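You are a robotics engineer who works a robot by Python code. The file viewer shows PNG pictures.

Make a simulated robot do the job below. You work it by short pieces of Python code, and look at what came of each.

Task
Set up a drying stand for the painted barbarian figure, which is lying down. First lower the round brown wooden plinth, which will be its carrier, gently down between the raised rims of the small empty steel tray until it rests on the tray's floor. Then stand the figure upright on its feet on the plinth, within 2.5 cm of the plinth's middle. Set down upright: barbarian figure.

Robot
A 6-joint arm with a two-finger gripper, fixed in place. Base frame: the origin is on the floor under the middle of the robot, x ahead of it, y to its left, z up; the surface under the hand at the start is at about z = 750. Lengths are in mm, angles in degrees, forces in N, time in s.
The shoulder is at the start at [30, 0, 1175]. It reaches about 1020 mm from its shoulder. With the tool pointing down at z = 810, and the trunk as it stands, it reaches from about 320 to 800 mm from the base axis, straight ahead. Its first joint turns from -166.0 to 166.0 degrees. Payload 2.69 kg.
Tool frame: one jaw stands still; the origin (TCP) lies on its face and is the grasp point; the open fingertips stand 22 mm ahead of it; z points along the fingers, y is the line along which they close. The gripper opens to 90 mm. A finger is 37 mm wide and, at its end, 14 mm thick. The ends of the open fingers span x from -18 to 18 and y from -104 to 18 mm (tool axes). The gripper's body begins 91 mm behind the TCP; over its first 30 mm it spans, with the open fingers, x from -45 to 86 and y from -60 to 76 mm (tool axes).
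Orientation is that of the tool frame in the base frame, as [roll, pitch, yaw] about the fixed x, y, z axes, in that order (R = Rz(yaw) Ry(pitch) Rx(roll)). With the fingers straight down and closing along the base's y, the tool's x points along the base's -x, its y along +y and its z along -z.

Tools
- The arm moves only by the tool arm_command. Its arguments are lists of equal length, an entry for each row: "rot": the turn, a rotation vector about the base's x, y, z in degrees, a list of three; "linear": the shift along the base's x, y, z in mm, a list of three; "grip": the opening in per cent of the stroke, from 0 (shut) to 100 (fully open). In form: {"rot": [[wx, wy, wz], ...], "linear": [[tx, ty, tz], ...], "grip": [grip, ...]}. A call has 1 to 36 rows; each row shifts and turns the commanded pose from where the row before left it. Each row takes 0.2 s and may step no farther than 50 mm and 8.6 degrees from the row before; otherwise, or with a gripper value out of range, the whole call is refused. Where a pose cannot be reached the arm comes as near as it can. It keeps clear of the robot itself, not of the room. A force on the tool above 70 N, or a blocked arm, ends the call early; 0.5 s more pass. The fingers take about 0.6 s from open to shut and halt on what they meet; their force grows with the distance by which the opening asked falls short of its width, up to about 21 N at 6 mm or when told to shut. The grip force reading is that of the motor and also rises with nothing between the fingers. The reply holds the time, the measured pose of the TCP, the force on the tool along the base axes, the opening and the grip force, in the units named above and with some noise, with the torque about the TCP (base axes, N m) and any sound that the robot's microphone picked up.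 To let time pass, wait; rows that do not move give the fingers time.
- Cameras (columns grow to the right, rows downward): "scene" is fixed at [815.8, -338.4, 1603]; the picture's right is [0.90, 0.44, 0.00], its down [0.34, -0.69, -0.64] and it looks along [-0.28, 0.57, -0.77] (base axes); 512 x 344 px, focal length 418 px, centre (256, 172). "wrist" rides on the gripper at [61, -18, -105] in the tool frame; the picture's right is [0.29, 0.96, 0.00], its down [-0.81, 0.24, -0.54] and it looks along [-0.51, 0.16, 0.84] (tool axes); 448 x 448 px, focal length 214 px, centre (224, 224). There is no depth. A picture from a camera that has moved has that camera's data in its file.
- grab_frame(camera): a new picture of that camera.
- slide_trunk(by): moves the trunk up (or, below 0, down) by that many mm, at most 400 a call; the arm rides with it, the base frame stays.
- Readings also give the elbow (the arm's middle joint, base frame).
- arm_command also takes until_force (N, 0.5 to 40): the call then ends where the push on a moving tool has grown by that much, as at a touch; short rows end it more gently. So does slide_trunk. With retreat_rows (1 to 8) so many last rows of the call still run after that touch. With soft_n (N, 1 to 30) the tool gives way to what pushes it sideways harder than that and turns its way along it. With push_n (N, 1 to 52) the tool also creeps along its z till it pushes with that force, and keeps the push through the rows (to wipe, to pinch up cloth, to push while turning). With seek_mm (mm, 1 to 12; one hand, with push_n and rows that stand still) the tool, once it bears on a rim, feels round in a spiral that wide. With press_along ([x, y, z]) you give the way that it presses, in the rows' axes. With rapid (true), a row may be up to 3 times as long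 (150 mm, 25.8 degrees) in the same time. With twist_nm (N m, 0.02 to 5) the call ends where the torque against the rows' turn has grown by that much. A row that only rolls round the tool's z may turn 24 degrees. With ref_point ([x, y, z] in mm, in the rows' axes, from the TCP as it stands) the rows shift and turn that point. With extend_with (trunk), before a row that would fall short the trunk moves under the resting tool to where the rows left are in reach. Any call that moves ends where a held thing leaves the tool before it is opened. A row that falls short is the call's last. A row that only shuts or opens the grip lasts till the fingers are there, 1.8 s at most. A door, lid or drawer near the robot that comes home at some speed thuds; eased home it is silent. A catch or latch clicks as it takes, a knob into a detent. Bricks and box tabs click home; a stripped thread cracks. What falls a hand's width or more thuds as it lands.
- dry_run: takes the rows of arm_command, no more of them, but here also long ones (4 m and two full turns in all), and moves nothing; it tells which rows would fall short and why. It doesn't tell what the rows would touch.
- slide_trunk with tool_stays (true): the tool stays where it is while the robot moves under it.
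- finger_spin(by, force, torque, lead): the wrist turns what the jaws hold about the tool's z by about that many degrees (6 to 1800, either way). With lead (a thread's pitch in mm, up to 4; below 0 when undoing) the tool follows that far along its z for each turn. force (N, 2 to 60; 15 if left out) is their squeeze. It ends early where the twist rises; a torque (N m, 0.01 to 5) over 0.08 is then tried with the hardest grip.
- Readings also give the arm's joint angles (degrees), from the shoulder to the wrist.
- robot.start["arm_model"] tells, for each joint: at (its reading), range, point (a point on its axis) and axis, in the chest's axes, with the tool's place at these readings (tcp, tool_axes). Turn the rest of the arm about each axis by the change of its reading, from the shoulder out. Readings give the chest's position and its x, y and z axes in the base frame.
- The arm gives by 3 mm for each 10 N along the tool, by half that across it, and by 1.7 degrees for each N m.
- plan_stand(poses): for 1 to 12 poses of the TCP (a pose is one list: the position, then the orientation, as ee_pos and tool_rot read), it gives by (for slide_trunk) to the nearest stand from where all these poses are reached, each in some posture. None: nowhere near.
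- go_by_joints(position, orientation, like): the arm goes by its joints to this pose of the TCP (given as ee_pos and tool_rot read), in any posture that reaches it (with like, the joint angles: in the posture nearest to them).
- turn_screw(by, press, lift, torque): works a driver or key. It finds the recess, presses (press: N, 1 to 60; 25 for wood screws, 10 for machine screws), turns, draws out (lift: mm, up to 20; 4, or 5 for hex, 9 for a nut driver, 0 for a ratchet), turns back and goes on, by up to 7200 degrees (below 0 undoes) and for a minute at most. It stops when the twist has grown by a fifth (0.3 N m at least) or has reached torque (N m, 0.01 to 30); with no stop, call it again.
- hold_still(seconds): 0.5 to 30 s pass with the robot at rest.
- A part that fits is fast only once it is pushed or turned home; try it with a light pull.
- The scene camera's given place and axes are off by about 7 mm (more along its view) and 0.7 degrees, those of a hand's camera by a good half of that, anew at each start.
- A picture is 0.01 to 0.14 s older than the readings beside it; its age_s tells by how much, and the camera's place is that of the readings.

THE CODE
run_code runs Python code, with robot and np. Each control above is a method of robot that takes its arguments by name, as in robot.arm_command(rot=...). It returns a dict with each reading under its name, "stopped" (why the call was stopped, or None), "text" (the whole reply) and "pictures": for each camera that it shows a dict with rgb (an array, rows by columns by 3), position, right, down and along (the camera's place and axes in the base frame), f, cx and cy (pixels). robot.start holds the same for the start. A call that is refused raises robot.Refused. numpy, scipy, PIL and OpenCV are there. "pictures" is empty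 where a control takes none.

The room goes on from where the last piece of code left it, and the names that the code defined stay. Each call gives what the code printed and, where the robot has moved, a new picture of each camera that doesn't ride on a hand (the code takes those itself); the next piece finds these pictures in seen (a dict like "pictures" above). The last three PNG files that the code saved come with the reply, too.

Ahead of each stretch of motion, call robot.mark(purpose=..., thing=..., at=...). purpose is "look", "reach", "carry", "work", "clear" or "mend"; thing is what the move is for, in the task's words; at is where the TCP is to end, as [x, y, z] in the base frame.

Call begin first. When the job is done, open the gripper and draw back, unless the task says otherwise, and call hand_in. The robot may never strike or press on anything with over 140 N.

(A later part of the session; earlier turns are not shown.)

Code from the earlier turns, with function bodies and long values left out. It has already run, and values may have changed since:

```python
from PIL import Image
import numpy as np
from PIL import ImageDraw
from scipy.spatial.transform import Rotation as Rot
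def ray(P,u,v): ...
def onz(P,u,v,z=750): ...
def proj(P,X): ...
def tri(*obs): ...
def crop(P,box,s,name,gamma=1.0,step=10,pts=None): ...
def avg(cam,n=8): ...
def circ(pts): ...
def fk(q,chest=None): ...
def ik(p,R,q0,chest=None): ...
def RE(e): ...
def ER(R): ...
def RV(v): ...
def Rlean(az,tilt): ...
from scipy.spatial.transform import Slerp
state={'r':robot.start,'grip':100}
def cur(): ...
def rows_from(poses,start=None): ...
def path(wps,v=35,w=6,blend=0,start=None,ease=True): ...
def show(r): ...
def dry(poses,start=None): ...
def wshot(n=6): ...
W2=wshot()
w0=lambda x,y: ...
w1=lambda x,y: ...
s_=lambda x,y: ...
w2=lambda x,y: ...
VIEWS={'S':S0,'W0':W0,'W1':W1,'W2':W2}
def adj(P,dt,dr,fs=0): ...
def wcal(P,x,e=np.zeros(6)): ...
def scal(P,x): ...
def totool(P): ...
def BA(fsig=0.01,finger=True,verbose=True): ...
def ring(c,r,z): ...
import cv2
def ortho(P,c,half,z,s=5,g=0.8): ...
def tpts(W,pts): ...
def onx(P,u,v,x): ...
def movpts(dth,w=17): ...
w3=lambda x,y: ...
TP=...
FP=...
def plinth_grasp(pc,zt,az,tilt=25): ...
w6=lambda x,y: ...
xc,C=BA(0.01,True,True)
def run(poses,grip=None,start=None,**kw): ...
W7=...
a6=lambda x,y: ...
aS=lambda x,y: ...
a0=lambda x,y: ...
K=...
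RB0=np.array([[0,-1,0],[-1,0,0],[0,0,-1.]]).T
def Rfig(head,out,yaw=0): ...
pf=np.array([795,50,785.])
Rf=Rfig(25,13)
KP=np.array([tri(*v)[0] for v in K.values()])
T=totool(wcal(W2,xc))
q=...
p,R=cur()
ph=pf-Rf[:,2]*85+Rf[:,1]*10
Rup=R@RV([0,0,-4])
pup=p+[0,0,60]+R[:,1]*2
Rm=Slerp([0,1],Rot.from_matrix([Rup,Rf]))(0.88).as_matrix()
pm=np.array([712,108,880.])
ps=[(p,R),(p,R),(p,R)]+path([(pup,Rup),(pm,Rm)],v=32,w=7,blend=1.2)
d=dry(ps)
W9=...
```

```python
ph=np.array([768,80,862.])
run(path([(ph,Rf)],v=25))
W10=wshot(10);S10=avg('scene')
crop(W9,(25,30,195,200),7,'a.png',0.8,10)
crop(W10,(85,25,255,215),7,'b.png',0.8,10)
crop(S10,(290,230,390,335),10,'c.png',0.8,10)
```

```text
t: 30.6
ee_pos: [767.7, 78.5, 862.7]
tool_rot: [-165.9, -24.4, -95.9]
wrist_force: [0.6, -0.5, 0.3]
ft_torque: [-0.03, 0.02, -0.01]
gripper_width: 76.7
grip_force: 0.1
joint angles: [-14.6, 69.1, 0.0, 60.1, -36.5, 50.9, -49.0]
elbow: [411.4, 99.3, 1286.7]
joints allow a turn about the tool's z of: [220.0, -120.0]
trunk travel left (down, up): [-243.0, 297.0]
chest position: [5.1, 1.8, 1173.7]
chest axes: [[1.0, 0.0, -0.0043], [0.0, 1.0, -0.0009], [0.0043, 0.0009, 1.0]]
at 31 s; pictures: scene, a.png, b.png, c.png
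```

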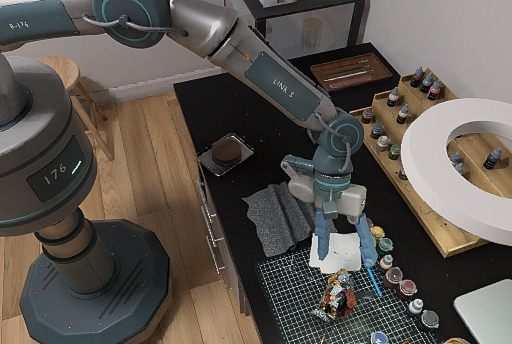

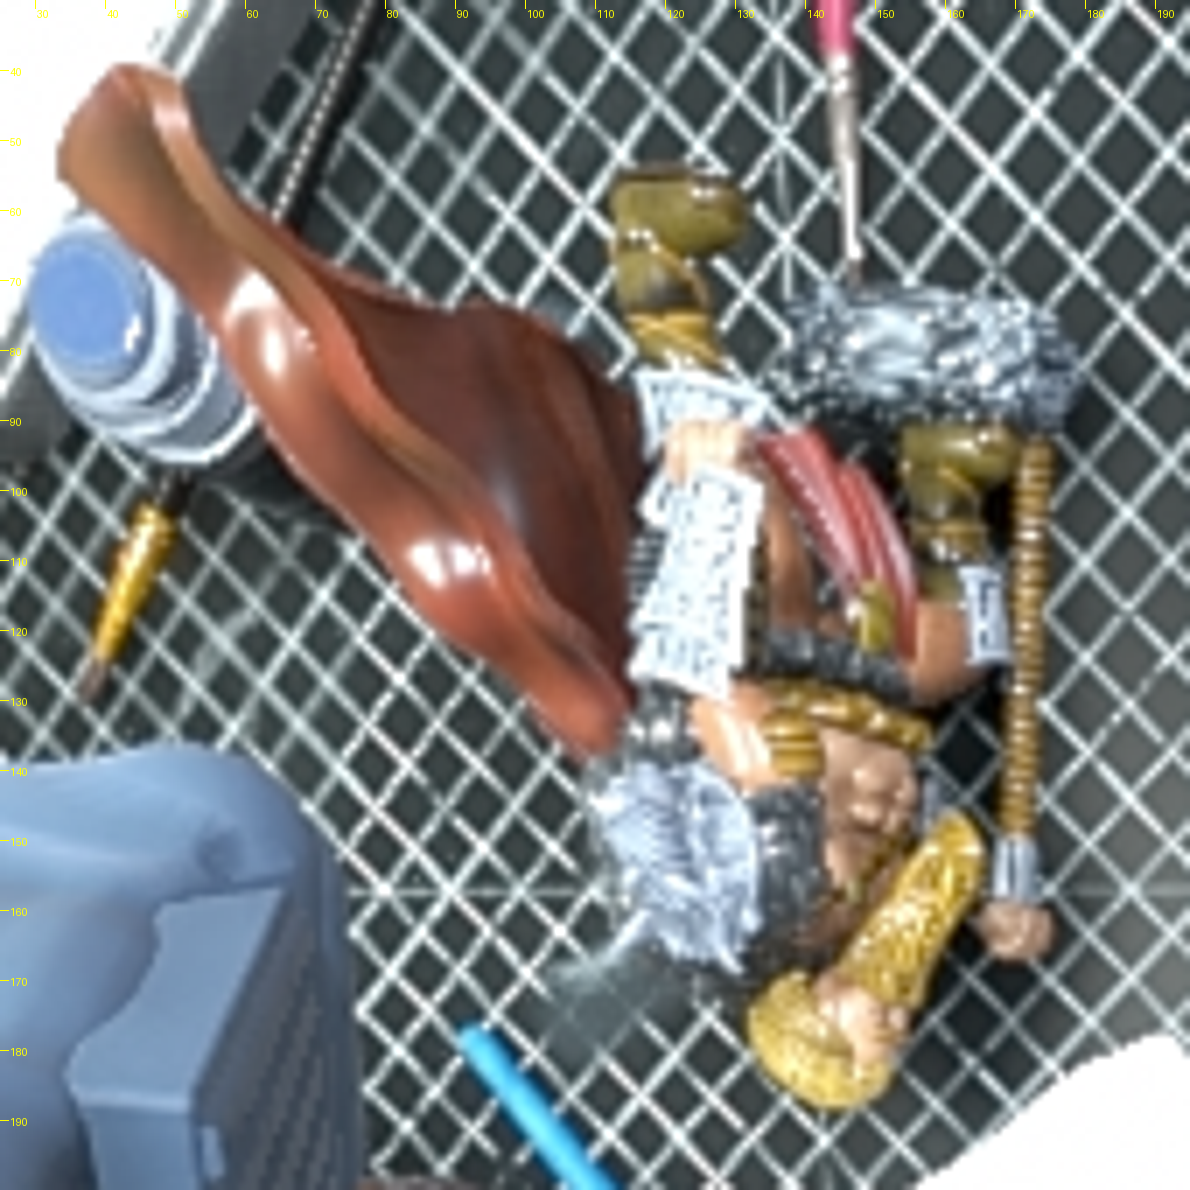

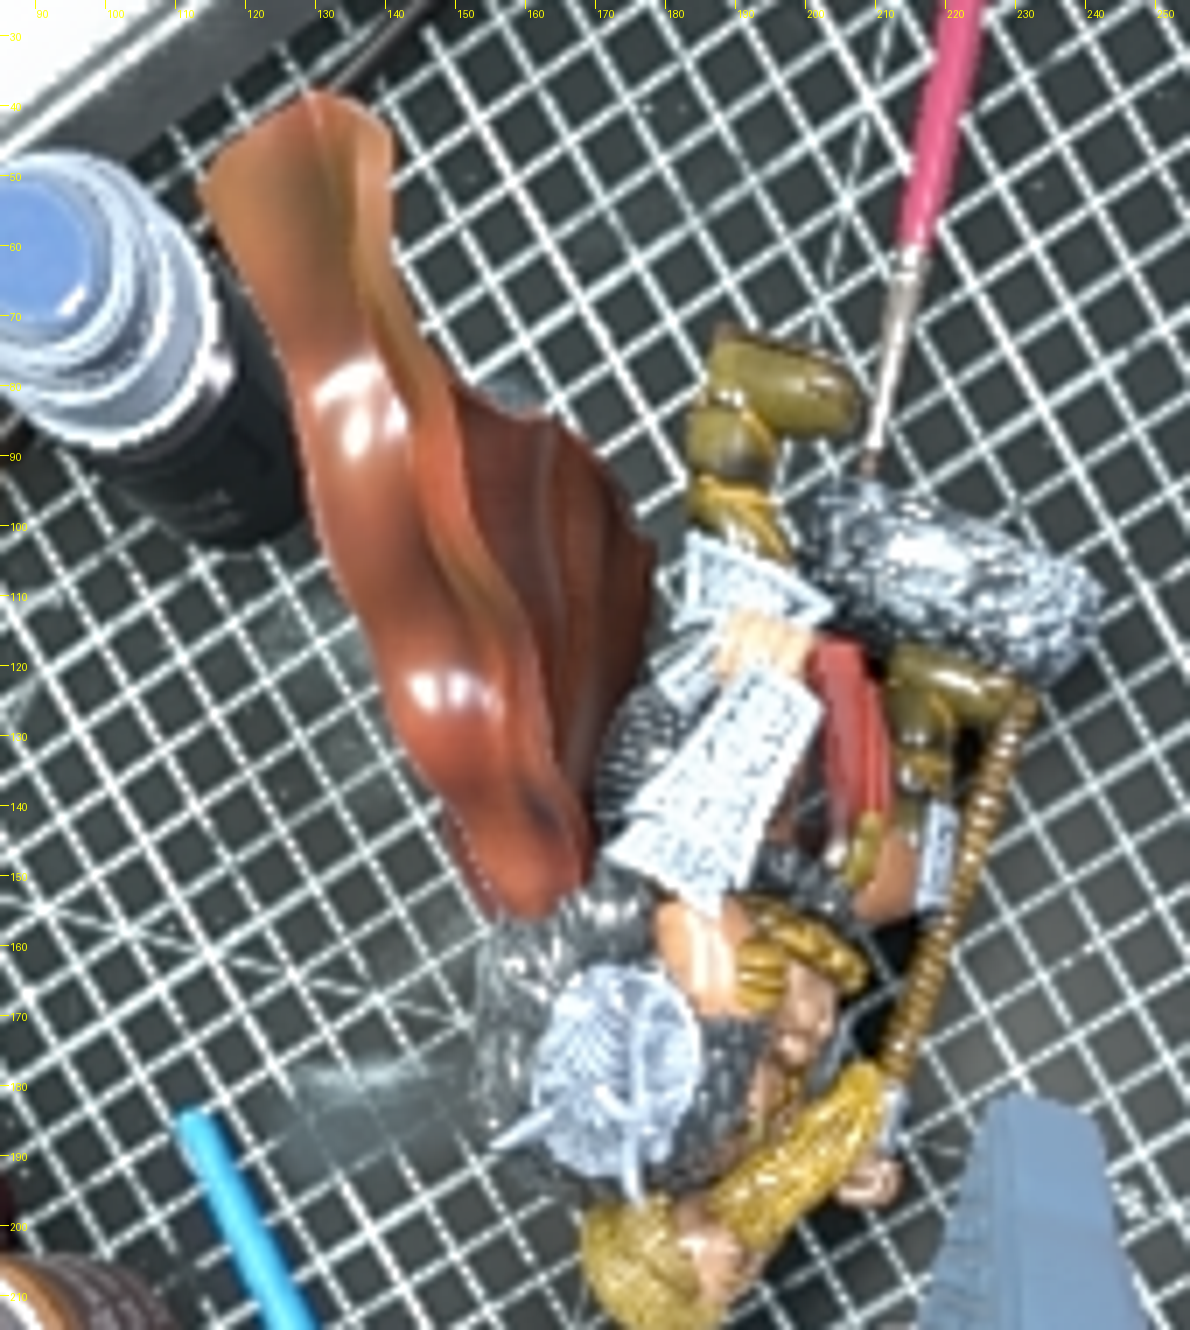

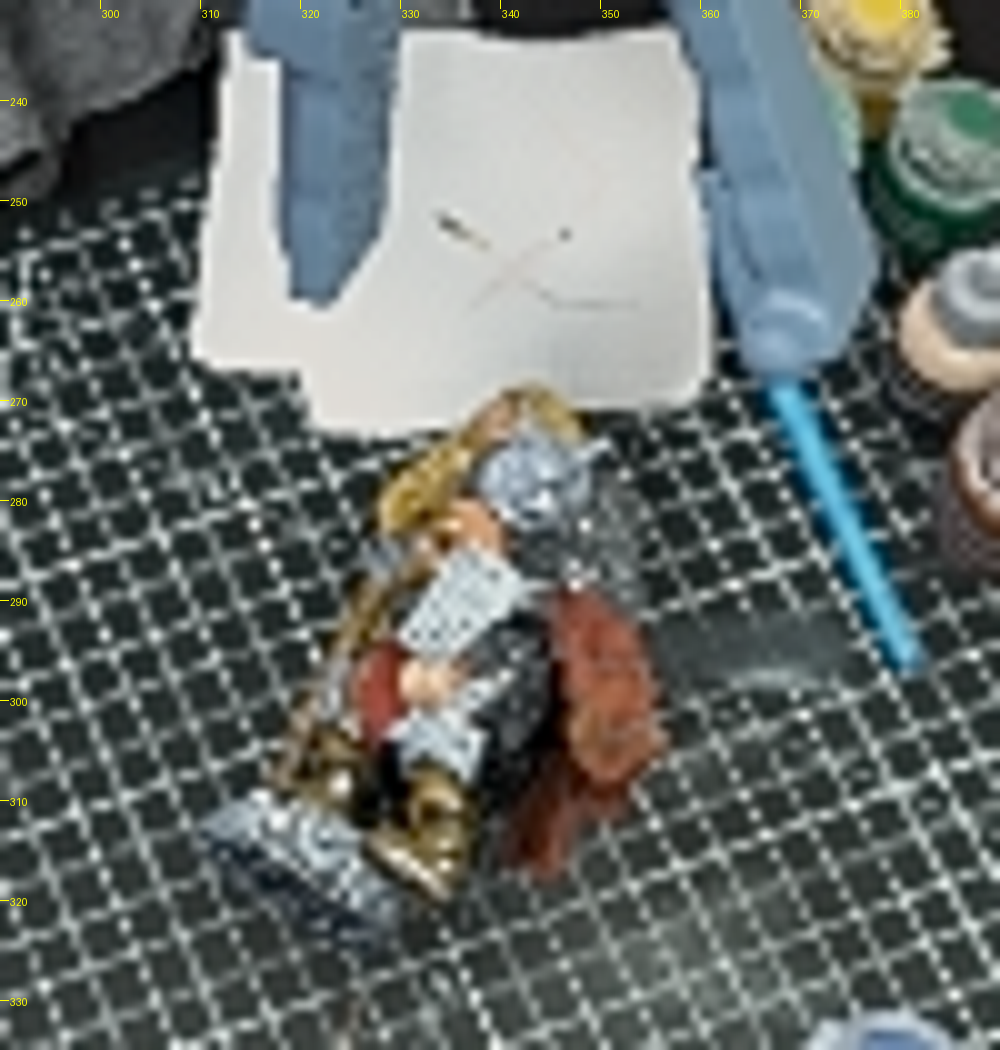

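```python
v9=lambda x,y:('W9',25+x/7,30+y/7);v10=lambda x,y:('W10',85+x/7,25+y/7);vS=lambda x,y:('S',290+x/10,230+y/10)
VIEWS['W9']=W9;VIEWS['W10']=W10
# mat correspondences by plane warp + LK
def warp(A,B,z):
    U,V=np.meshgrid(np.arange(448)+.5,np.arange(448)+.5)
    d=A['along']+((U-A['cx'])/A['f'])[...,None]*A['right']+((V-A['cy'])/A['f'])[...,None]*A['down']
    X=A['position']+d*((z-A['position'][2])/d[...,2])[...,None]
    uv=(proj(B,X)-.5).astype(np.float32)
    return cv2.remap(B['rgb'],uv[...,0],uv[...,1],cv2.INTER_CUBIC),X
A=wcal(W10,xc);B=wcal(W9,xc)
wb,_=warp(A,B,752);ga=cv2.cvtColor(A['rgb'],cv2.COLOR_RGB2GRAY);gb=cv2.cvtColor(wb,cv2.COLOR_RGB2GRAY)
pts=np.array([proj(A,[x,y,752]) for x,y in [(760,0),(760,50),(740,-30),(790,-60),(850,-80),(880,60),(770,-50),(720,20)]],np.float32)
q2,stt,_=cv2.calcOpticalFlowPyrLK(ga,gb,pts-.5,None,winSize=(21,21),maxLevel=0)
print(q2+.5-pts)
for a,b in zip(pts,q2+.5):
    if np.linalg.norm(a-b)<2.5: FP.append([('W10',*a),('W9',*proj(B,onz(A,*b,752)))])
FP+=[[('W9',553/3,683/3),vS(449,224)],[v9(470,1030),v10(190,1115),vS(912,668)],[('W9',192/3,718/3),('S',1168/3,768/3)]]
TP[0].append(('W9',1032/3,1204/3));TP[1].append(('W9',1109/3,1051/3));TP[9].append(('W9',1255/3,1331/3))
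xc,C=BA(0.01,True,False)
def T3(*o): return tri(*[(C[a],u,v) for a,u,v in o])
for o in FP[-11:]:print(*T3(*o))
KK={'heel':[v9(613,178),v10(718,325),vS(448,893)],'toe':[v9(745,185),v10(862,385),vS(368,845)],'heel2':[v9(613,178),v10(718,325)],
'brac1':[v9(632,665),v10(606,855)],'brac2':[v9(727,697),v10(714,915)],'brac3':[v9(763,487),v10(823,710)],'knee1':[v9(640,370),v10(688,533)],'knee2':[v9(770,410),v10(833,607)],
'spike1':[v9(555,985),v10(490,1150)],'beardtip':[v9(960,815),v10(868,1065)],'hand':[v9(1015,930),v10(866,1180)],'handletop':[v9(1017,840),v10(893,1080)],'handlebot':[v9(1036,445),v10(1022,705)],
'hamF':[v9(1078,370),v10(1102,610),vS(205,830)],'hamR':[v9(785,330),v10(810,510),vS(395,920)],'capetip':[v9(125,65),v10(320,92)],'capetip2':[v9(57,165),v10(200,185)],'caperoot':[v9(595,755),v10(520,918)],
'belt':[v9(930,735),v10(866,972)],'buckle':[v9(872,620),v10(860,850)],'Rknee1':[v9(960,568),v10(930,805)],'Rknee2':[v9(1005,660),v10(945,908)],'nose':[v9(905,1025),v10(755,1265)],'capelow':[v9(510,305),v10(555,417),vS(545,878)],'armband':[v9(790,750),v10(757,975)],'brushtip':[v9(855,275),v10(868,475)]}
KP={}
for k,v in KK.items():KP[k],e=T3(*v);print(k,KP[k],e)
print(C['W9']['position'],C['W10']['position'])
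```

```text
[[-0.7  0.2]
 [-0.7  0.2]
 [-0.7  0.4]
 [-0.6  0.3]
 [-0.6  0.1]
 [-0.8 -0.1]
 [-0.6  0.3]
 [-0.8  0.3]]
cost 72.29123538116485 [5.55, -7.47, -9.41, -0.43, -0.29, -0.26, -1.35, 1.49, 7.04, -0.01, 0.19, -0.1, 746.29, -0.0, 0.0] [2.82, 2.33, 2.77, 0.14, 0.13, 0.11, 1.07, 0.62, 1.47, 0.09, 0.1, 0.08, 1.67, 0.01, 0.01]
[760.2  -1.4 749.4] [0. 0.]
[760.1  48.6 749.2] [0. 0.]
[740.2 -31.5 749.3] [0.1 0.1]
[790.4 -61.5 749.2] [0. 0.]
[850.4 -81.2 749.6] [0. 0.]
[880.3  58.9 749.4] [0. 0.]
[770.3 -51.6 749.2] [0. 0.]
[720.1  18.5 749.3] [0. 0.]
[782.6 138.2 750.2] [0.3 0.3]
[903.5  81.1 752.5] [0.5 0.2 0.6]
[889.6 145.4 811.2] [0.2 0.2]
heel [831.1 -25.4 799.3] [0.9 0.5 1.1]
toe [813.6 -23.3 798.4] [1.4 0.5 1.9]
heel2 [832.1 -27.1 796.6] [0.2 0.2]
brac1 [826.4  35.5 806.3] [0.5 0.5]
brac2 [812.4  39.4 806.9] [0.1 0.1]
brac3 [806.   14.8 807. ] [0. 0.]
knee1 [829.9  -4.2 796.4] [0.1 0.1]
knee2 [810.6   1.1 797.4] [0.7 0.7]
spike1 [824.6  74.  824.9] [2.8 2.8]
beardtip [797.4  48.1 773.4] [0.2 0.2]
hand [796.5  63.  756.9] [0.1 0.1]
handletop [797.   48.1 754.2] [0.4 0.4]
handlebot [792.3  -8.6 755.8] [0.6 0.6]
hamF [784.  -18.9 760.9] [1.9 2.1 0.5]
hamR [825.2 -21.5 768.7] [0.6 0.  0.5]
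capetip [851.  -12.8 845.5] [0.1 0.1]
capetip2 [858.7  -2.9 847.1] [0.3 0.3]
caperoot [837.6  44.5 799.7] [0. 0.]
belt [800.4  37.  776.1] [0.2 0.2]
buckle [802.6  24.5 787.7] [0.3 0.3]
Rknee1 [799.4  11.7 767.5] [0.1 0.1]
Rknee2 [794.4  23.6 763.3] [0. 0.]
nose [804.7  78.6 777.8] [0.3 0.3]
capelow [848.  -12.8 797.4] [0.1 0.3 0.3]
armband [807.8  44.1 800.4] [0.3 0.3]
brushtip [823.1 -35.3 752.9] [0.5 0.5]
[688.8  86.3 990.8] [758.3  66.  977.1]
at 31 s; pictures: none, as the robot has not moved
```

```python
def stereo(A,B,ctr,half=(75,80),res=0.3,zr=(-75,55),bs=7):
    ex=B['position']-A['position'];b=np.linalg.norm(ex);ex/=b
    ez=np.array(ctr)-A['position'];ez-=ex*(ez@ex);D=np.linalg.norm(ez);ez/=D;ey=np.cross(ez,ex);f=D/res
    dmin=int(np.floor(f*b/(D+zr[1])-f*b/D));dmax=int(f*b/(D+zr[0])-f*b/D);nd=((dmax-dmin)//16+1)*16
    w=int(2*half[0]/res)+2*nd;h=int(2*half[1]/res);ims=[];cs=[]
    for P in (A,B):
        c=np.array(ctr)-P['position'];cx=w/2-f*(c@ex)/D;cy=h/2-f*(c@ey)/D;cs.append((cx,cy))
        U,V=np.meshgrid(np.arange(w),np.arange(h))
        X=P['position']+ez+((U-cx)/f)[...,None]*ex+((V-cy)/f)[...,None]*ey
        uv=(proj(P,X)-.5).astype(np.float32);ims.append(cv2.remap(P['rgb'],uv[...,0],uv[...,1],cv2.INTER_CUBIC))
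    sg=cv2.StereoSGBM_create(dmin,nd,bs,P1=8*3*bs*bs,P2=48*3*bs*bs,disp12MaxDiff=2,uniquenessRatio=8,speckleWindowSize=150,speckleRange=2,mode=cv2.STEREO_SGBM_MODE_HH)
    d=sg.compute(*ims)/16.;ok=d>=dmin
    Z=f*b/(d+f*b/D);X=A['position']+Z[...,None]*(ez+((U-cs[0][0])/f)[...,None]*ex+((V-cs[0][1])/f)[...,None]*ey)
    ub=np.clip((U-d).round().astype(int),0,w-1);ok&=np.abs(ims[0].astype(int)-ims[1][V,ub]).max(-1)<45
    return X[ok],ims[0][ok]
X,col=stereo(C['W9'],C['W10'],(820,30,790))
m=(X[:,2]>752.5)&(X[:,0]>778)&(X[:,0]<865)&(X[:,1]>-35)&(X[:,1]<95)&(X[:,2]<860);X=X[m];col=col[m];print(len(X))
def splat(X,col,a,b,c,ra,rb,s=6,sg=1):
    I=Image.new('RGB',((ra[1]-ra[0])*s,(rb[1]-rb[0])*s),(0,60,0));D=ImageDraw.Draw(I)
    for x in range(ra[0],ra[1],10):D.line([((x-ra[0])*s,0),((x-ra[0])*s,I.size[1])],fill=(0,100,0));D.text(((x-ra[0])*s+2,0),str(x),fill='yellow')
    for y in range(rb[0],rb[1],10):D.line([(0,(rb[1]-y)*s),(I.size[0],(rb[1]-y)*s)],fill=(0,100,0));D.text((0,(rb[1]-y)*s-10),str(y),fill='yellow')
    for i in np.argsort(sg*X[:,c]):
        u=(X[i,a]-ra[0])*s;v=(rb[1]-X[i,b])*s;D.rectangle([u-1,v-1,u+1,v+1],fill=tuple(int(k) for k in col[i]))
    return I
def hcat(L):
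    I=Image.new('RGB',(sum(i.size[0] for i in L),max(i.size[1] for i in L)));x=0
    for i in L:I.paste(i,(x,0));x+=i.size[0]
    return I
hcat([splat(X,col,0,1,2,(770,870),(-40,100),7),splat(X,col,2,1,0,(740,860),(-40,100),7,sg=-1)]).save('a.png')
hcat([splat(X[k],col[k],0,2,1,(780,860),(740,840),6) for k in [(X[:,1]>a)&(X[:,1]<b) for a,b in [(28,45),(45,60),(60,75)]]]).save('b.png')
```

```text
75095
at 31 s; pictures: a.png, b.png
```

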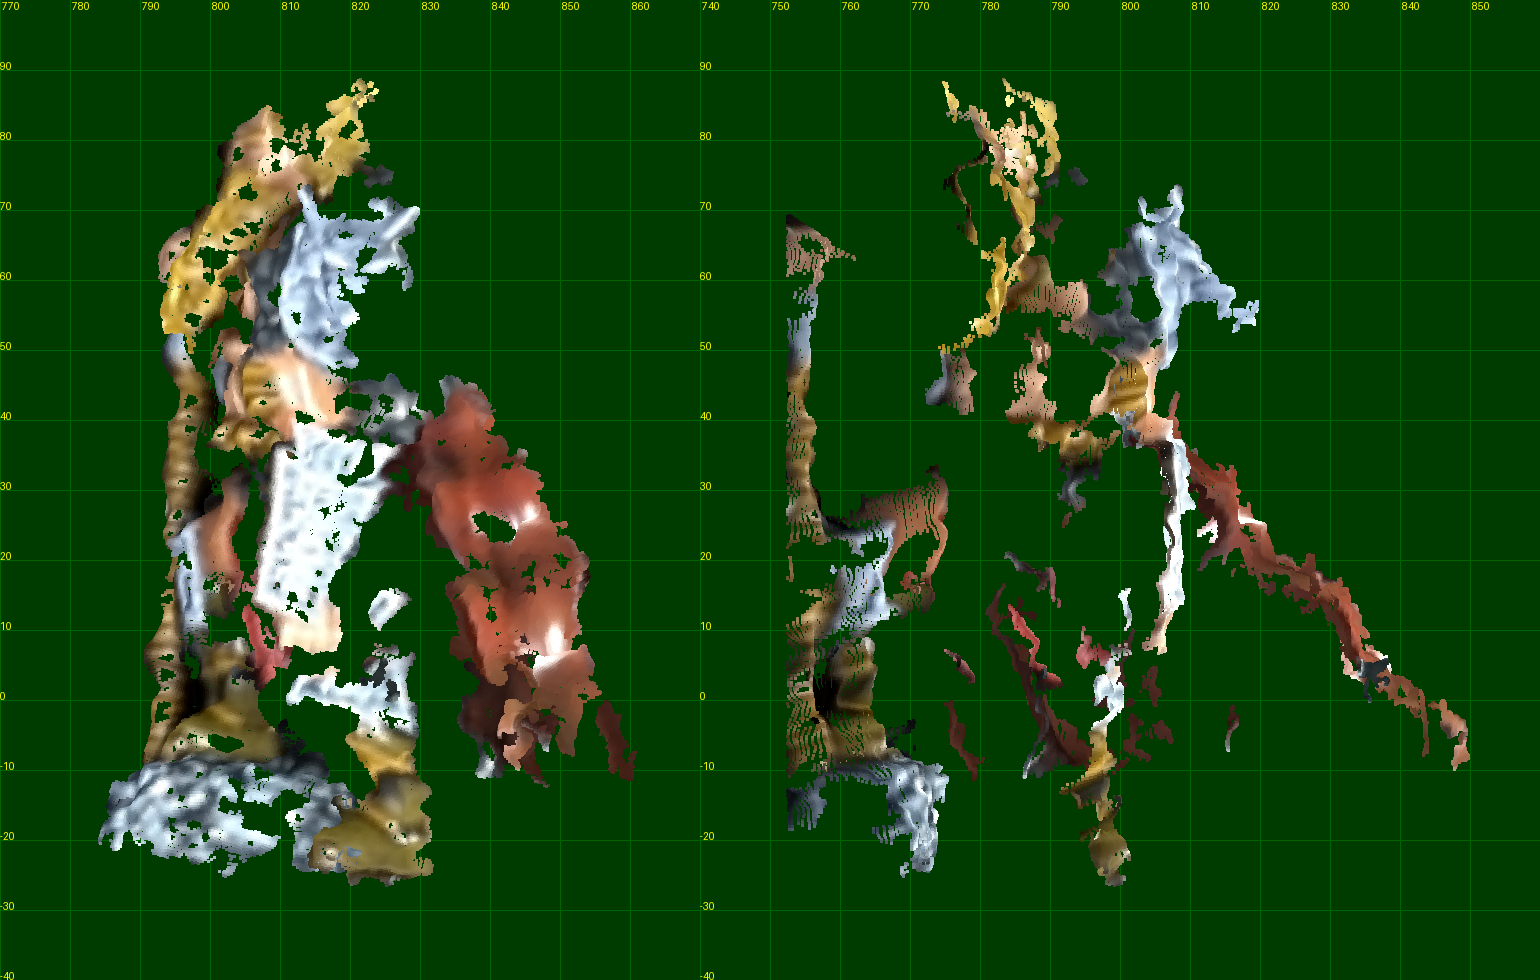

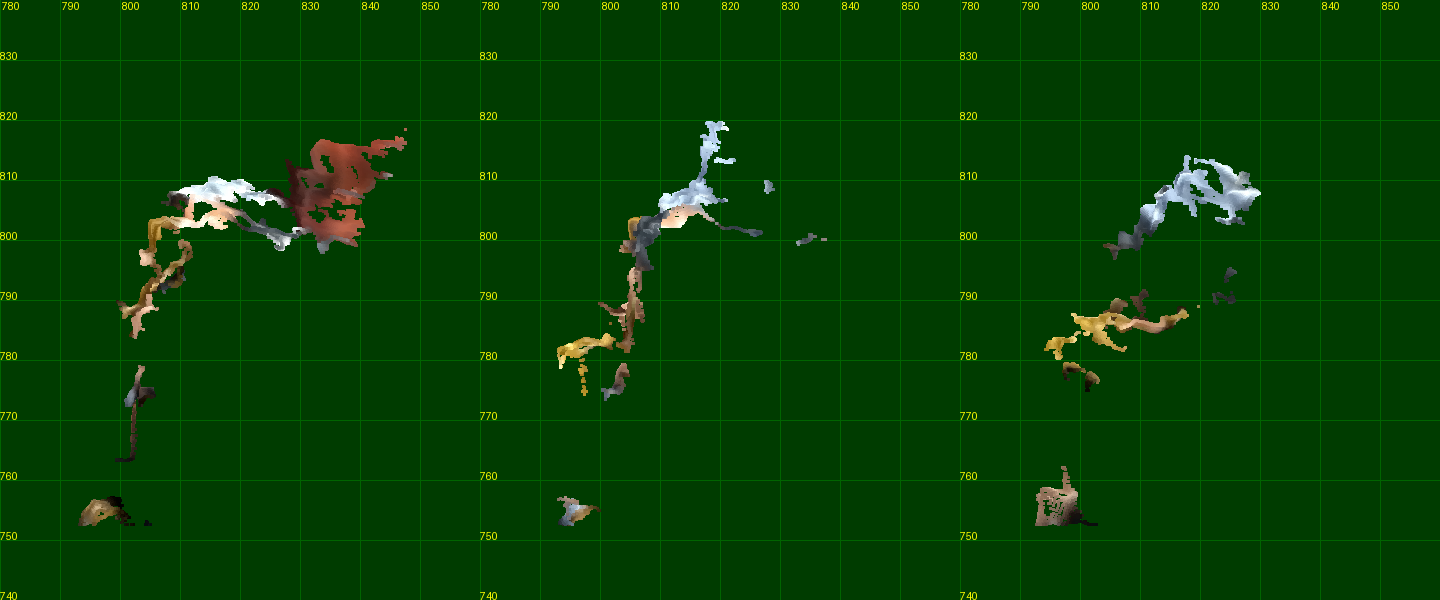

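```python
print('spike',T3(v10(490,1150),vS(607,436)),T3(v10(637,1205),v9(740,970)),T3(v10(637,1205),v9(555,985)))
Cs=C['S'];C10=C['W10']
for z in [770,780,790,798]:
    print(z,[onz(C10,*v10(*q)[1:],z)[:2].round(1).tolist() for q in [(390,730),(443,830),(480,940),(472,1020),(470,1100),(520,1165)]],[onz(Cs,*vS(*q)[1:],z)[:2].round(1).tolist() for q in [(640,590),(635,530),(610,490)]])
beard=np.array([793.5,53,779.])
Rf=Rfig(25,13);pf=beard-Rf@np.array([4,0,10.5]);print(pf)
Xt=(X-pf)@Rf
Ia=splat(Xt*[1,1,-1],col,1,2,0,(-90,30),(-60,60),7,sg=-1);D=ImageDraw.Draw(Ia)
for d_ in (5,15):
    D.line([((q[1]+90)*7,(60+q[2])*7) for q in movpts(d_)[:7]],fill='cyan')
D.line([((y+90)*7,(60+z)*7) for y,z in [(0,-47),(0,21),(9,22)]],fill='cyan')
k=np.abs(Xt[:,0])<19
Ib=splat(Xt[k]*[1,1,-1],col[k],1,2,0,(-90,30),(-60,60),7,sg=-1);D=ImageDraw.Draw(Ib)
for d_ in (5,15):
    D.line([((q[1]+90)*7,(60+q[2])*7) for q in movpts(d_)[:7]],fill='cyan')
D.line([((y+90)*7,(60+z)*7) for y,z in [(0,-47),(0,21),(9,22)]],fill='cyan')
hcat([Ib,splat(Xt,col,1,0,2,(-90,30),(-40,100),6,sg=-1)]).save('a.png')
crop(W10,(140,140,225,225),12,'b.png',0.9,10)
```

```text
spike (array([829.7,  71.9, 811.5]), array([0.2, 0.2])) (array([813.4,  73.4, 805.6]), array([0.2, 0.2])) (array([797.6,  74.9, 857.5]), array([3.8, 3.8]))
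770 [[875.2, 20.6], [864.6, 31.9], [855.8, 45.2], [854.3, 56.3], [852.0, 67.2], [842.7, 74.1]] [[847.1, 64.3], [842.2, 76.5], [834.7, 82.8]]
780 [[869.6, 22.8], [859.4, 33.6], [851.1, 46.2], [849.7, 56.7], [847.4, 67.1], [838.6, 73.7]] [[846.8, 59.4], [841.9, 71.4], [834.5, 77.6]]
790 [[863.9, 25.0], [854.3, 35.2], [846.4, 47.2], [845.0, 57.2], [842.9, 67.0], [834.5, 73.3]] [[846.5, 54.4], [841.7, 66.3], [834.4, 72.4]]
798 [[859.4, 26.7], [850.2, 36.5], [842.6, 48.0], [841.3, 57.6], [839.3, 67.0], [831.3, 73.0]] [[846.3, 50.4], [841.5, 62.2], [834.3, 68.2]]
[791.7  61.1 786.6]
at 31 s; pictures: a.png, b.png
```

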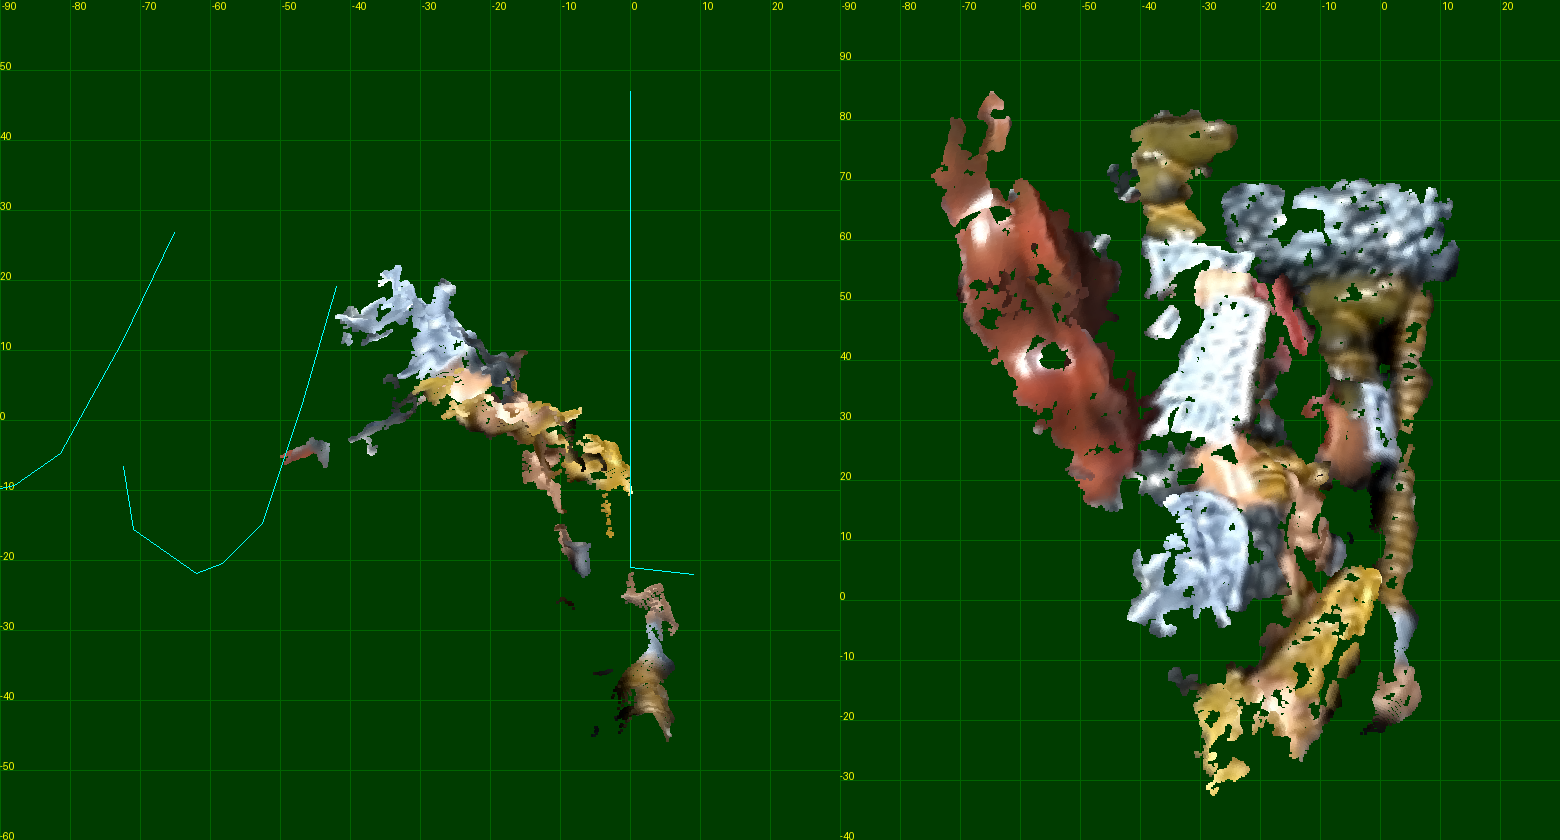

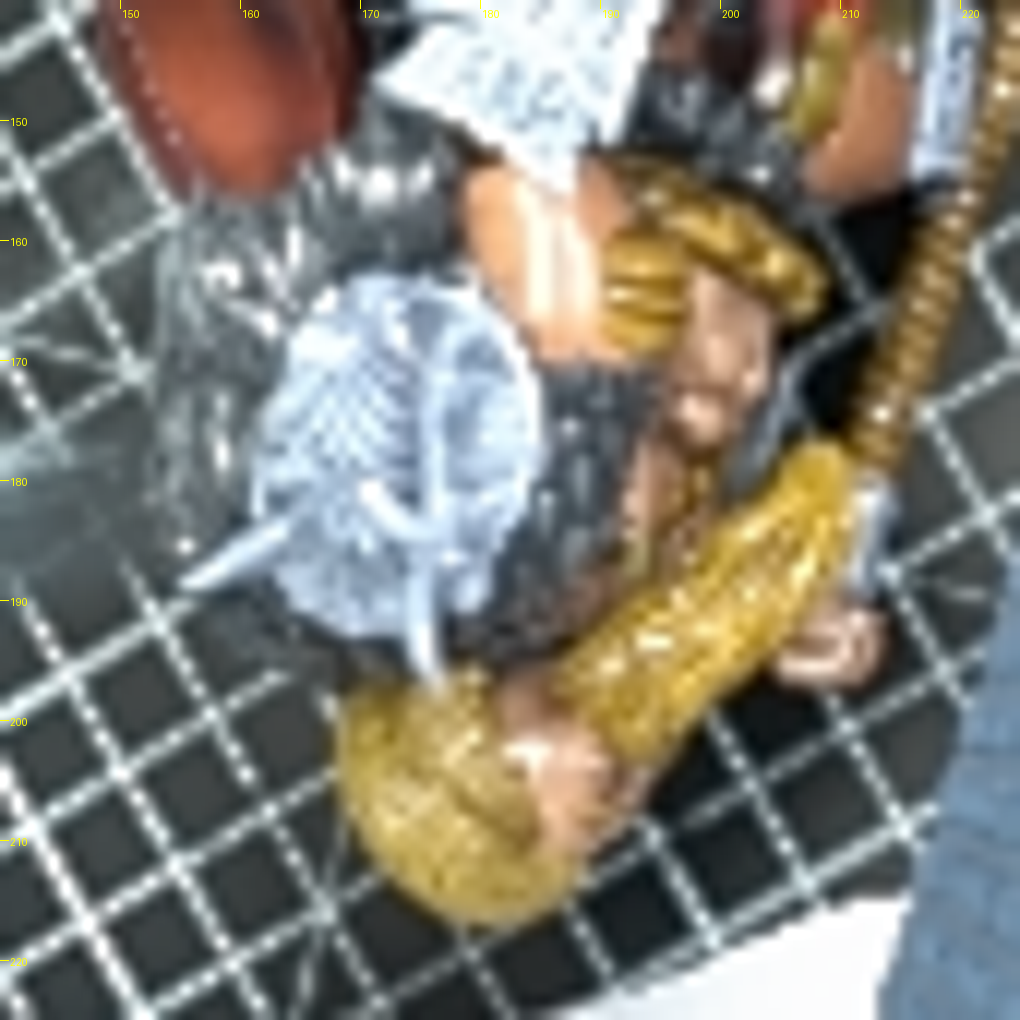

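```python
xf,Cf=BA(1.5,True,False)
pa=pf-Rf[:,2]*3+Rf[:,1]*3
ps=path([(pf-Rf[:,2]*25+Rf[:,1]*6,Rf),(pa,Rf)],v=12,blend=1)
print(dry(ps))
robot.mark(purpose='reach',thing='barbarian figure',at=pf.tolist())
run(ps,grip=np.linspace(85,78,len(ps)),until_force=3)
W11=wshot(10);S11=avg('scene');C11=wcal(W11,xc)
crop(W11,(0,0,320,320),4,'a.png',0.8,20,pts=proj(C11,np.array(list(KP.values()))))
crop(S11,(290,230,390,335),10,'c.png',0.8,10)
```

```text
cost 71.77503736173064 [5.49, -6.71, -9.77, -0.47, -0.29, -0.28, -0.73, 1.28, 6.87, -0.0, 0.13, -0.09, 745.99, 0.03, 0.38] [3.22, 4.08, 4.15, 0.15, 0.13, 0.11, 1.23, 0.66, 1.48, 0.09, 0.12, 0.08, 1.7, 0.5, 0.37]
every row is in reach
t: 34.4
ee_pos: [789.2, 63.6, 789.0]
tool_rot: [-165.6, -24.3, -96.0]
wrist_force: [0.2, 0.2, -0.2]
ft_torque: [0.02, 0.0, -0.01]
gripper_width: 71.0
grip_force: 0.1
joint angles: [-13.0, 80.3, 0.0, 48.0, -36.3, 50.7, -50.8]
elbow: [423.2, 88.1, 1203.3]
joints allow a turn about the tool's z of: [220.0, -120.0]
trunk travel left (down, up): [-243.0, 297.0]
chest position: [5.2, 1.7, 1173.7]
chest axes: [[1.0, 0.0, -0.0044], [0.0, 1.0, -0.0008], [0.0044, 0.0008, 1.0]]
at 34 s; pictures: scene, a.png, c.png
```

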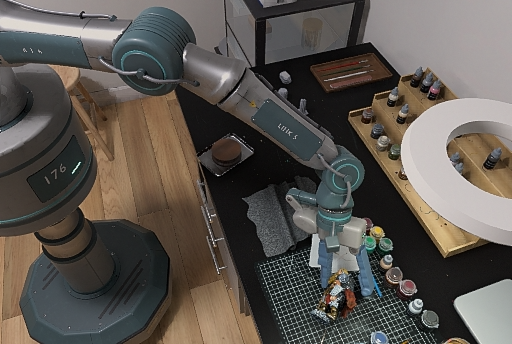

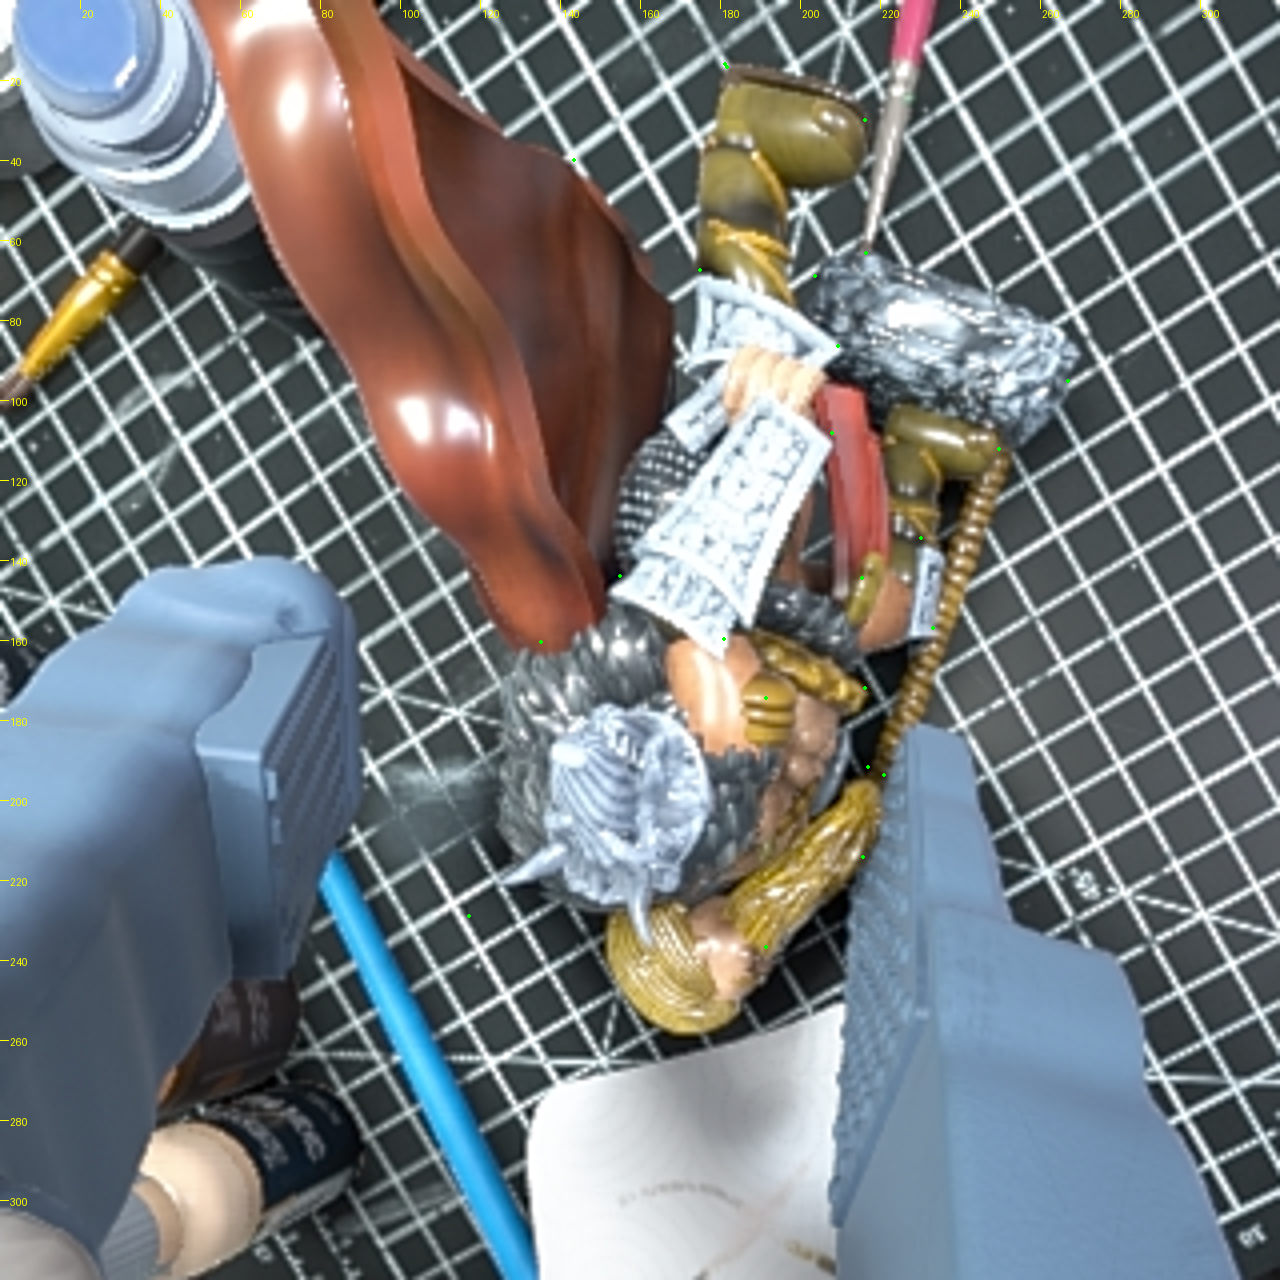

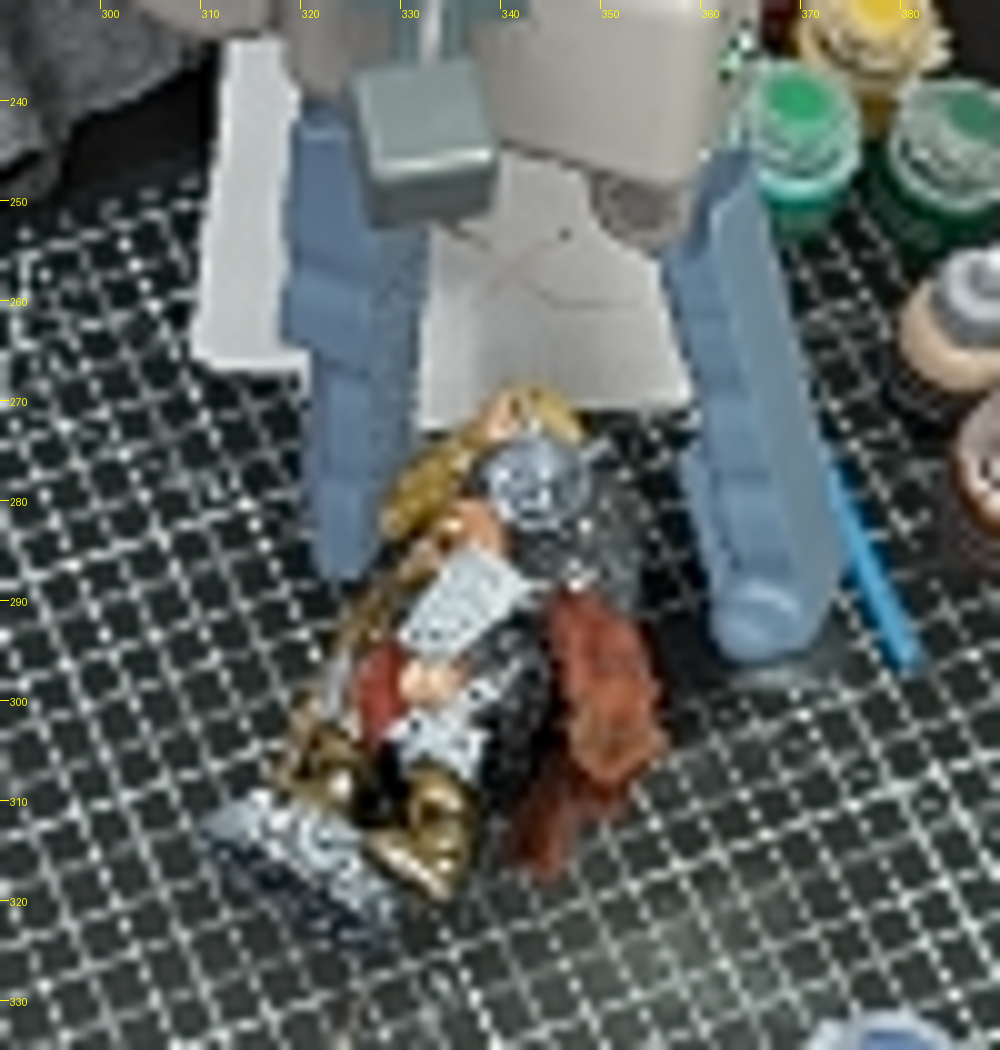

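```python
v11=lambda x,y:('W11',x/4,y/4)
VIEWS['W11']=W11
A=wcal(W11,xc);B=C['W10']
wb,_=warp(A,B,749.3);ga=cv2.cvtColor(A['rgb'],cv2.COLOR_RGB2GRAY);gb=cv2.cvtColor(wb,cv2.COLOR_RGB2GRAY)
pts=np.array([[290,50],[290,150],[330,100],[300,205],[145,15],[60,115],[380,60],[380,180]],np.float32)
q2,stt,_=cv2.calcOpticalFlowPyrLK(ga,gb,pts-.5,None,winSize=(25,25),maxLevel=1)
print(q2+.5-pts)
for a,b in zip(pts,q2+.5):
    if np.linalg.norm(a-b)<5: FP.append([('W11',*a),('W10',*proj(B,onz(A,*b,749.3)))])
for k,q in {'heel2':(727,66),'brac1':(610,593),'brac2':(722,660),'brac3':(835,442),'knee1':(699,277),'knee2':(842,352),'beardtip':(862,782),'handlebot':(1000,456),'belt':(867,693),'Rknee1':(921,547),'Rknee2':(935,638),'brushtip':(868,255)}.items():
    KK[k].append(v11(*q))
FP+=[KK[k] for k in ['heel2','brac1','brac2','brac3','knee1','knee2','Rknee1','Rknee2','belt']]
xc,C=BA(1.0,True,False);print(xc[15:15+6*(len(VIEWS)-1)].reshape(-1,6).round(2).tolist())
KK['spike1']=[v10(490,1150),vS(607,436),v11(503,884)];KK['spike2']=[v10(637,1205),v9(740,970),v11(650,948)]
p,R=cur()
for k,v in KK.items():KP[k],e=T3(*v);print(k,KP[k],e,(KP[k]-p)@R)
X,col=stereo(C['W9'],C['W10'],(820,30,790))
m=(X[:,2]>753)&(X[:,0]>778)&(X[:,0]<865)&(X[:,1]>-35)&(X[:,1]<95)&(X[:,2]<860);X=X[m];col=col[m]
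Xt=(X-p)@R
k=(np.abs(Xt[:,0])<19)&(Xt[:,2]<21);print('beard',Xt[k][np.argsort(-Xt[k][:,1])[:30]].mean(0))
k=(np.abs(Xt[:,0])<19)&(Xt[:,1]>-2)&(Xt[:,2]>20);print('hand',Xt[k][np.argsort(Xt[k][:,2])[:60]].mean(0))
T=totool(wcal(W2,xc));print('fixed',[onx(T,*q,18)[1:].round(1).tolist() for q in [(229,180.5),(241,183),(230,252)]])
```

```text
[[-0.7 -1.8]
 [-0.6 -2.5]
 [-1.  -2.2]
 [-0.7 -2.8]
 [ 0.4 -1.3]
 [ 1.1 -1.9]
 [-0.9 -2.1]
 [-1.4 -2.8]]
cost 93.12550088631889 [5.02, -4.86, -10.7, -0.48, -0.32, -0.26, -1.3, 1.62, 6.99, 0.02, 0.11, -0.12, 746.41, -0.03, 0.31] [3.16, 3.88, 3.99, 0.15, 0.13, 0.11, 1.14, 0.64, 1.46, 0.08, 0.11, 0.08, 1.67, 0.47, 0.33]
[[0.48, -0.29, -0.02, 0.03, -0.02, -0.07], [-0.52, 0.47, 0.06, 0.03, 0.01, -0.02], [-0.2, -0.73, 0.41, -0.0, -0.03, 0.01], [-0.01, 0.97, -0.33, -0.01, 0.05, 0.02], [0.36, 0.04, -0.06, -0.03, 0.02, -0.0], [-0.01, -0.37, 0.51, -0.03, 0.01, 0.1], [-0.21, 0.69, 0.07, 0.03, -0.01, -0.02], [0.07, -0.74, -0.51, -0.01, 0.0, 0.01]]
heel [830.8 -24.1 799.8] [0.5 0.7 1.2] [ 80.  -43.   36.1]
toe [813.4 -22.1 798.9] [1.1 0.9 1.9] [ 79.5 -25.8  32.4]
heel2 [829.7 -23.9 800.8] [0.2 0.1 0.1] [ 80.3 -42.1  34.9]
brac1 [824.5  37.3 809.9] [0.7 0.3 0.5] [ 29.1 -39.1  -0. ]
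brac2 [810.4  41.2 811. ] [0.3 0.2 0.4] [ 27.3 -25.6  -5.6]
brac3 [804.3  16.8 810.6] [0.  0.2 0.2] [ 49.9 -19.6   3.8]
knee1 [827.8  -1.7 800.1] [0.1 0.1 0.1] [ 60.1 -40.   25.7]
knee2 [808.6   3.6 801.6] [0.7 0.6 0.2] [ 57.7 -21.7  18.2]
spike1 [829.4  72.8 811. ] [0.2 0.7 0.5] [ -3.1 -44.1 -15. ]
beardtip [796.6  49.6 776.3] [0.4 0.3 0.7] [ 6.8 -4.3 18.6]
hand [795.3  64.  760.7] [0.1 0.1] [-12.6   0.5  26. ]
handletop [795.8  49.5 758.2] [0.4 0.4] [-0.5  0.6 34.5]
handlebot [791.4  -6.3 759.2] [0.6 0.6 0.1] [50.9  4.7 56.3]
hamF [783.9 -17.7 761.5] [1.7 1.9 0.5] [62.9 11.4 57.5]
hamR [825.  -20.3 769.2] [0.9 0.6 0.5] [ 64.5 -30.3  60.3]
capetip [848.1 -10.  848.7] [0.1 0.1] [ 85.6 -70.8  -9.5]
capetip2 [855.5  -0.2 850.4] [0.4 0.4] [ 76.8 -78.5 -13.6]
caperoot [835.4  45.9 803.3] [0.1 0.1] [ 17.5 -48.2   4.3]
belt [799.3  38.1 779. ] [0.5 0.2 0.6] [18.  -7.6 21.7]
buckle [801.2  26.3 791.2] [0.3 0.3] [ 33.6 -12.1  16.3]
Rknee1 [798.3  13.7 770.9] [0.  0.1 0.1] [36.9 -4.7 38.9]
Rknee2 [793.2  25.5 767.3] [0.  0.  0.1] [25.2  1.1 36. ]
nose [803.3  79.4 781.3] [0.4 0.4] [-18.8 -12.    3.1]
capelow [847.7 -11.6 797.8] [0.4 0.2 0.2] [ 66.2 -58.9  36. ]
armband [806.3  45.5 803.7] [0.3 0.3] [ 20.8 -20.   -1.8]
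brushtip [820.9 -31.8 758.2] [0.5 0.7 0.2] [ 70.8 -23.8  74.1]
spike2 [810.7  74.4 810.8] [0.5 0.4 0.4] [ -2.9 -25.9 -19.4]
beard [ 4.7 -1.8  8.4]
hand [-13.3   1.1  23.6]
fixed [[1.8, 23.9], [9.4, 25.5], [0.7, -42.2]]
at 34 s; pictures: none, as the robot has not moved
```

```python
p,R=cur();d=-1.5*R[:,1]
robot.mark(purpose='reach',thing='barbarian figure',at=(p+d).tolist())
run([(p+d*.6,R)]+[(p+d,R)]*6,grip=[71,65,60,56,52,45,45])
W12=wshot(10);S12=avg('scene');C12=wcal(W12,xc)
crop(W12,(0,0,320,320),4,'a.png',0.8,20,pts=proj(C12,np.array(list(KP.values()))))
crop(S12,(290,230,390,335),10,'c.png',0.8,10)
```

```text
t: 36.6
ee_pos: [790.6, 62.4, 788.7]
tool_rot: [-165.4, -24.2, -96.0]
wrist_force: [-0.1, 0.3, 0.0]
mean force: [-0.05, 0.11, 0.05]
ft_torque: [0.04, 0.0, -0.03]
gripper_width: 51.6
grip_force: 20.4
joint angles: [-13.0, 80.6, 0.0, 47.5, -36.2, 50.8, -51.0]
elbow: [428.2, 94.3, 1202.1]
joints allow a turn about the tool's z of: [220.0, -120.0]
trunk travel left (down, up): [-243.0, 297.0]
chest position: [5.2, 1.7, 1173.7]
chest axes: [[1.0, 0.0, -0.0044], [0.0, 1.0, -0.0008], [0.0044, 0.0008, 1.0]]
at 37 s; pictures: scene, a.png, c.png
```

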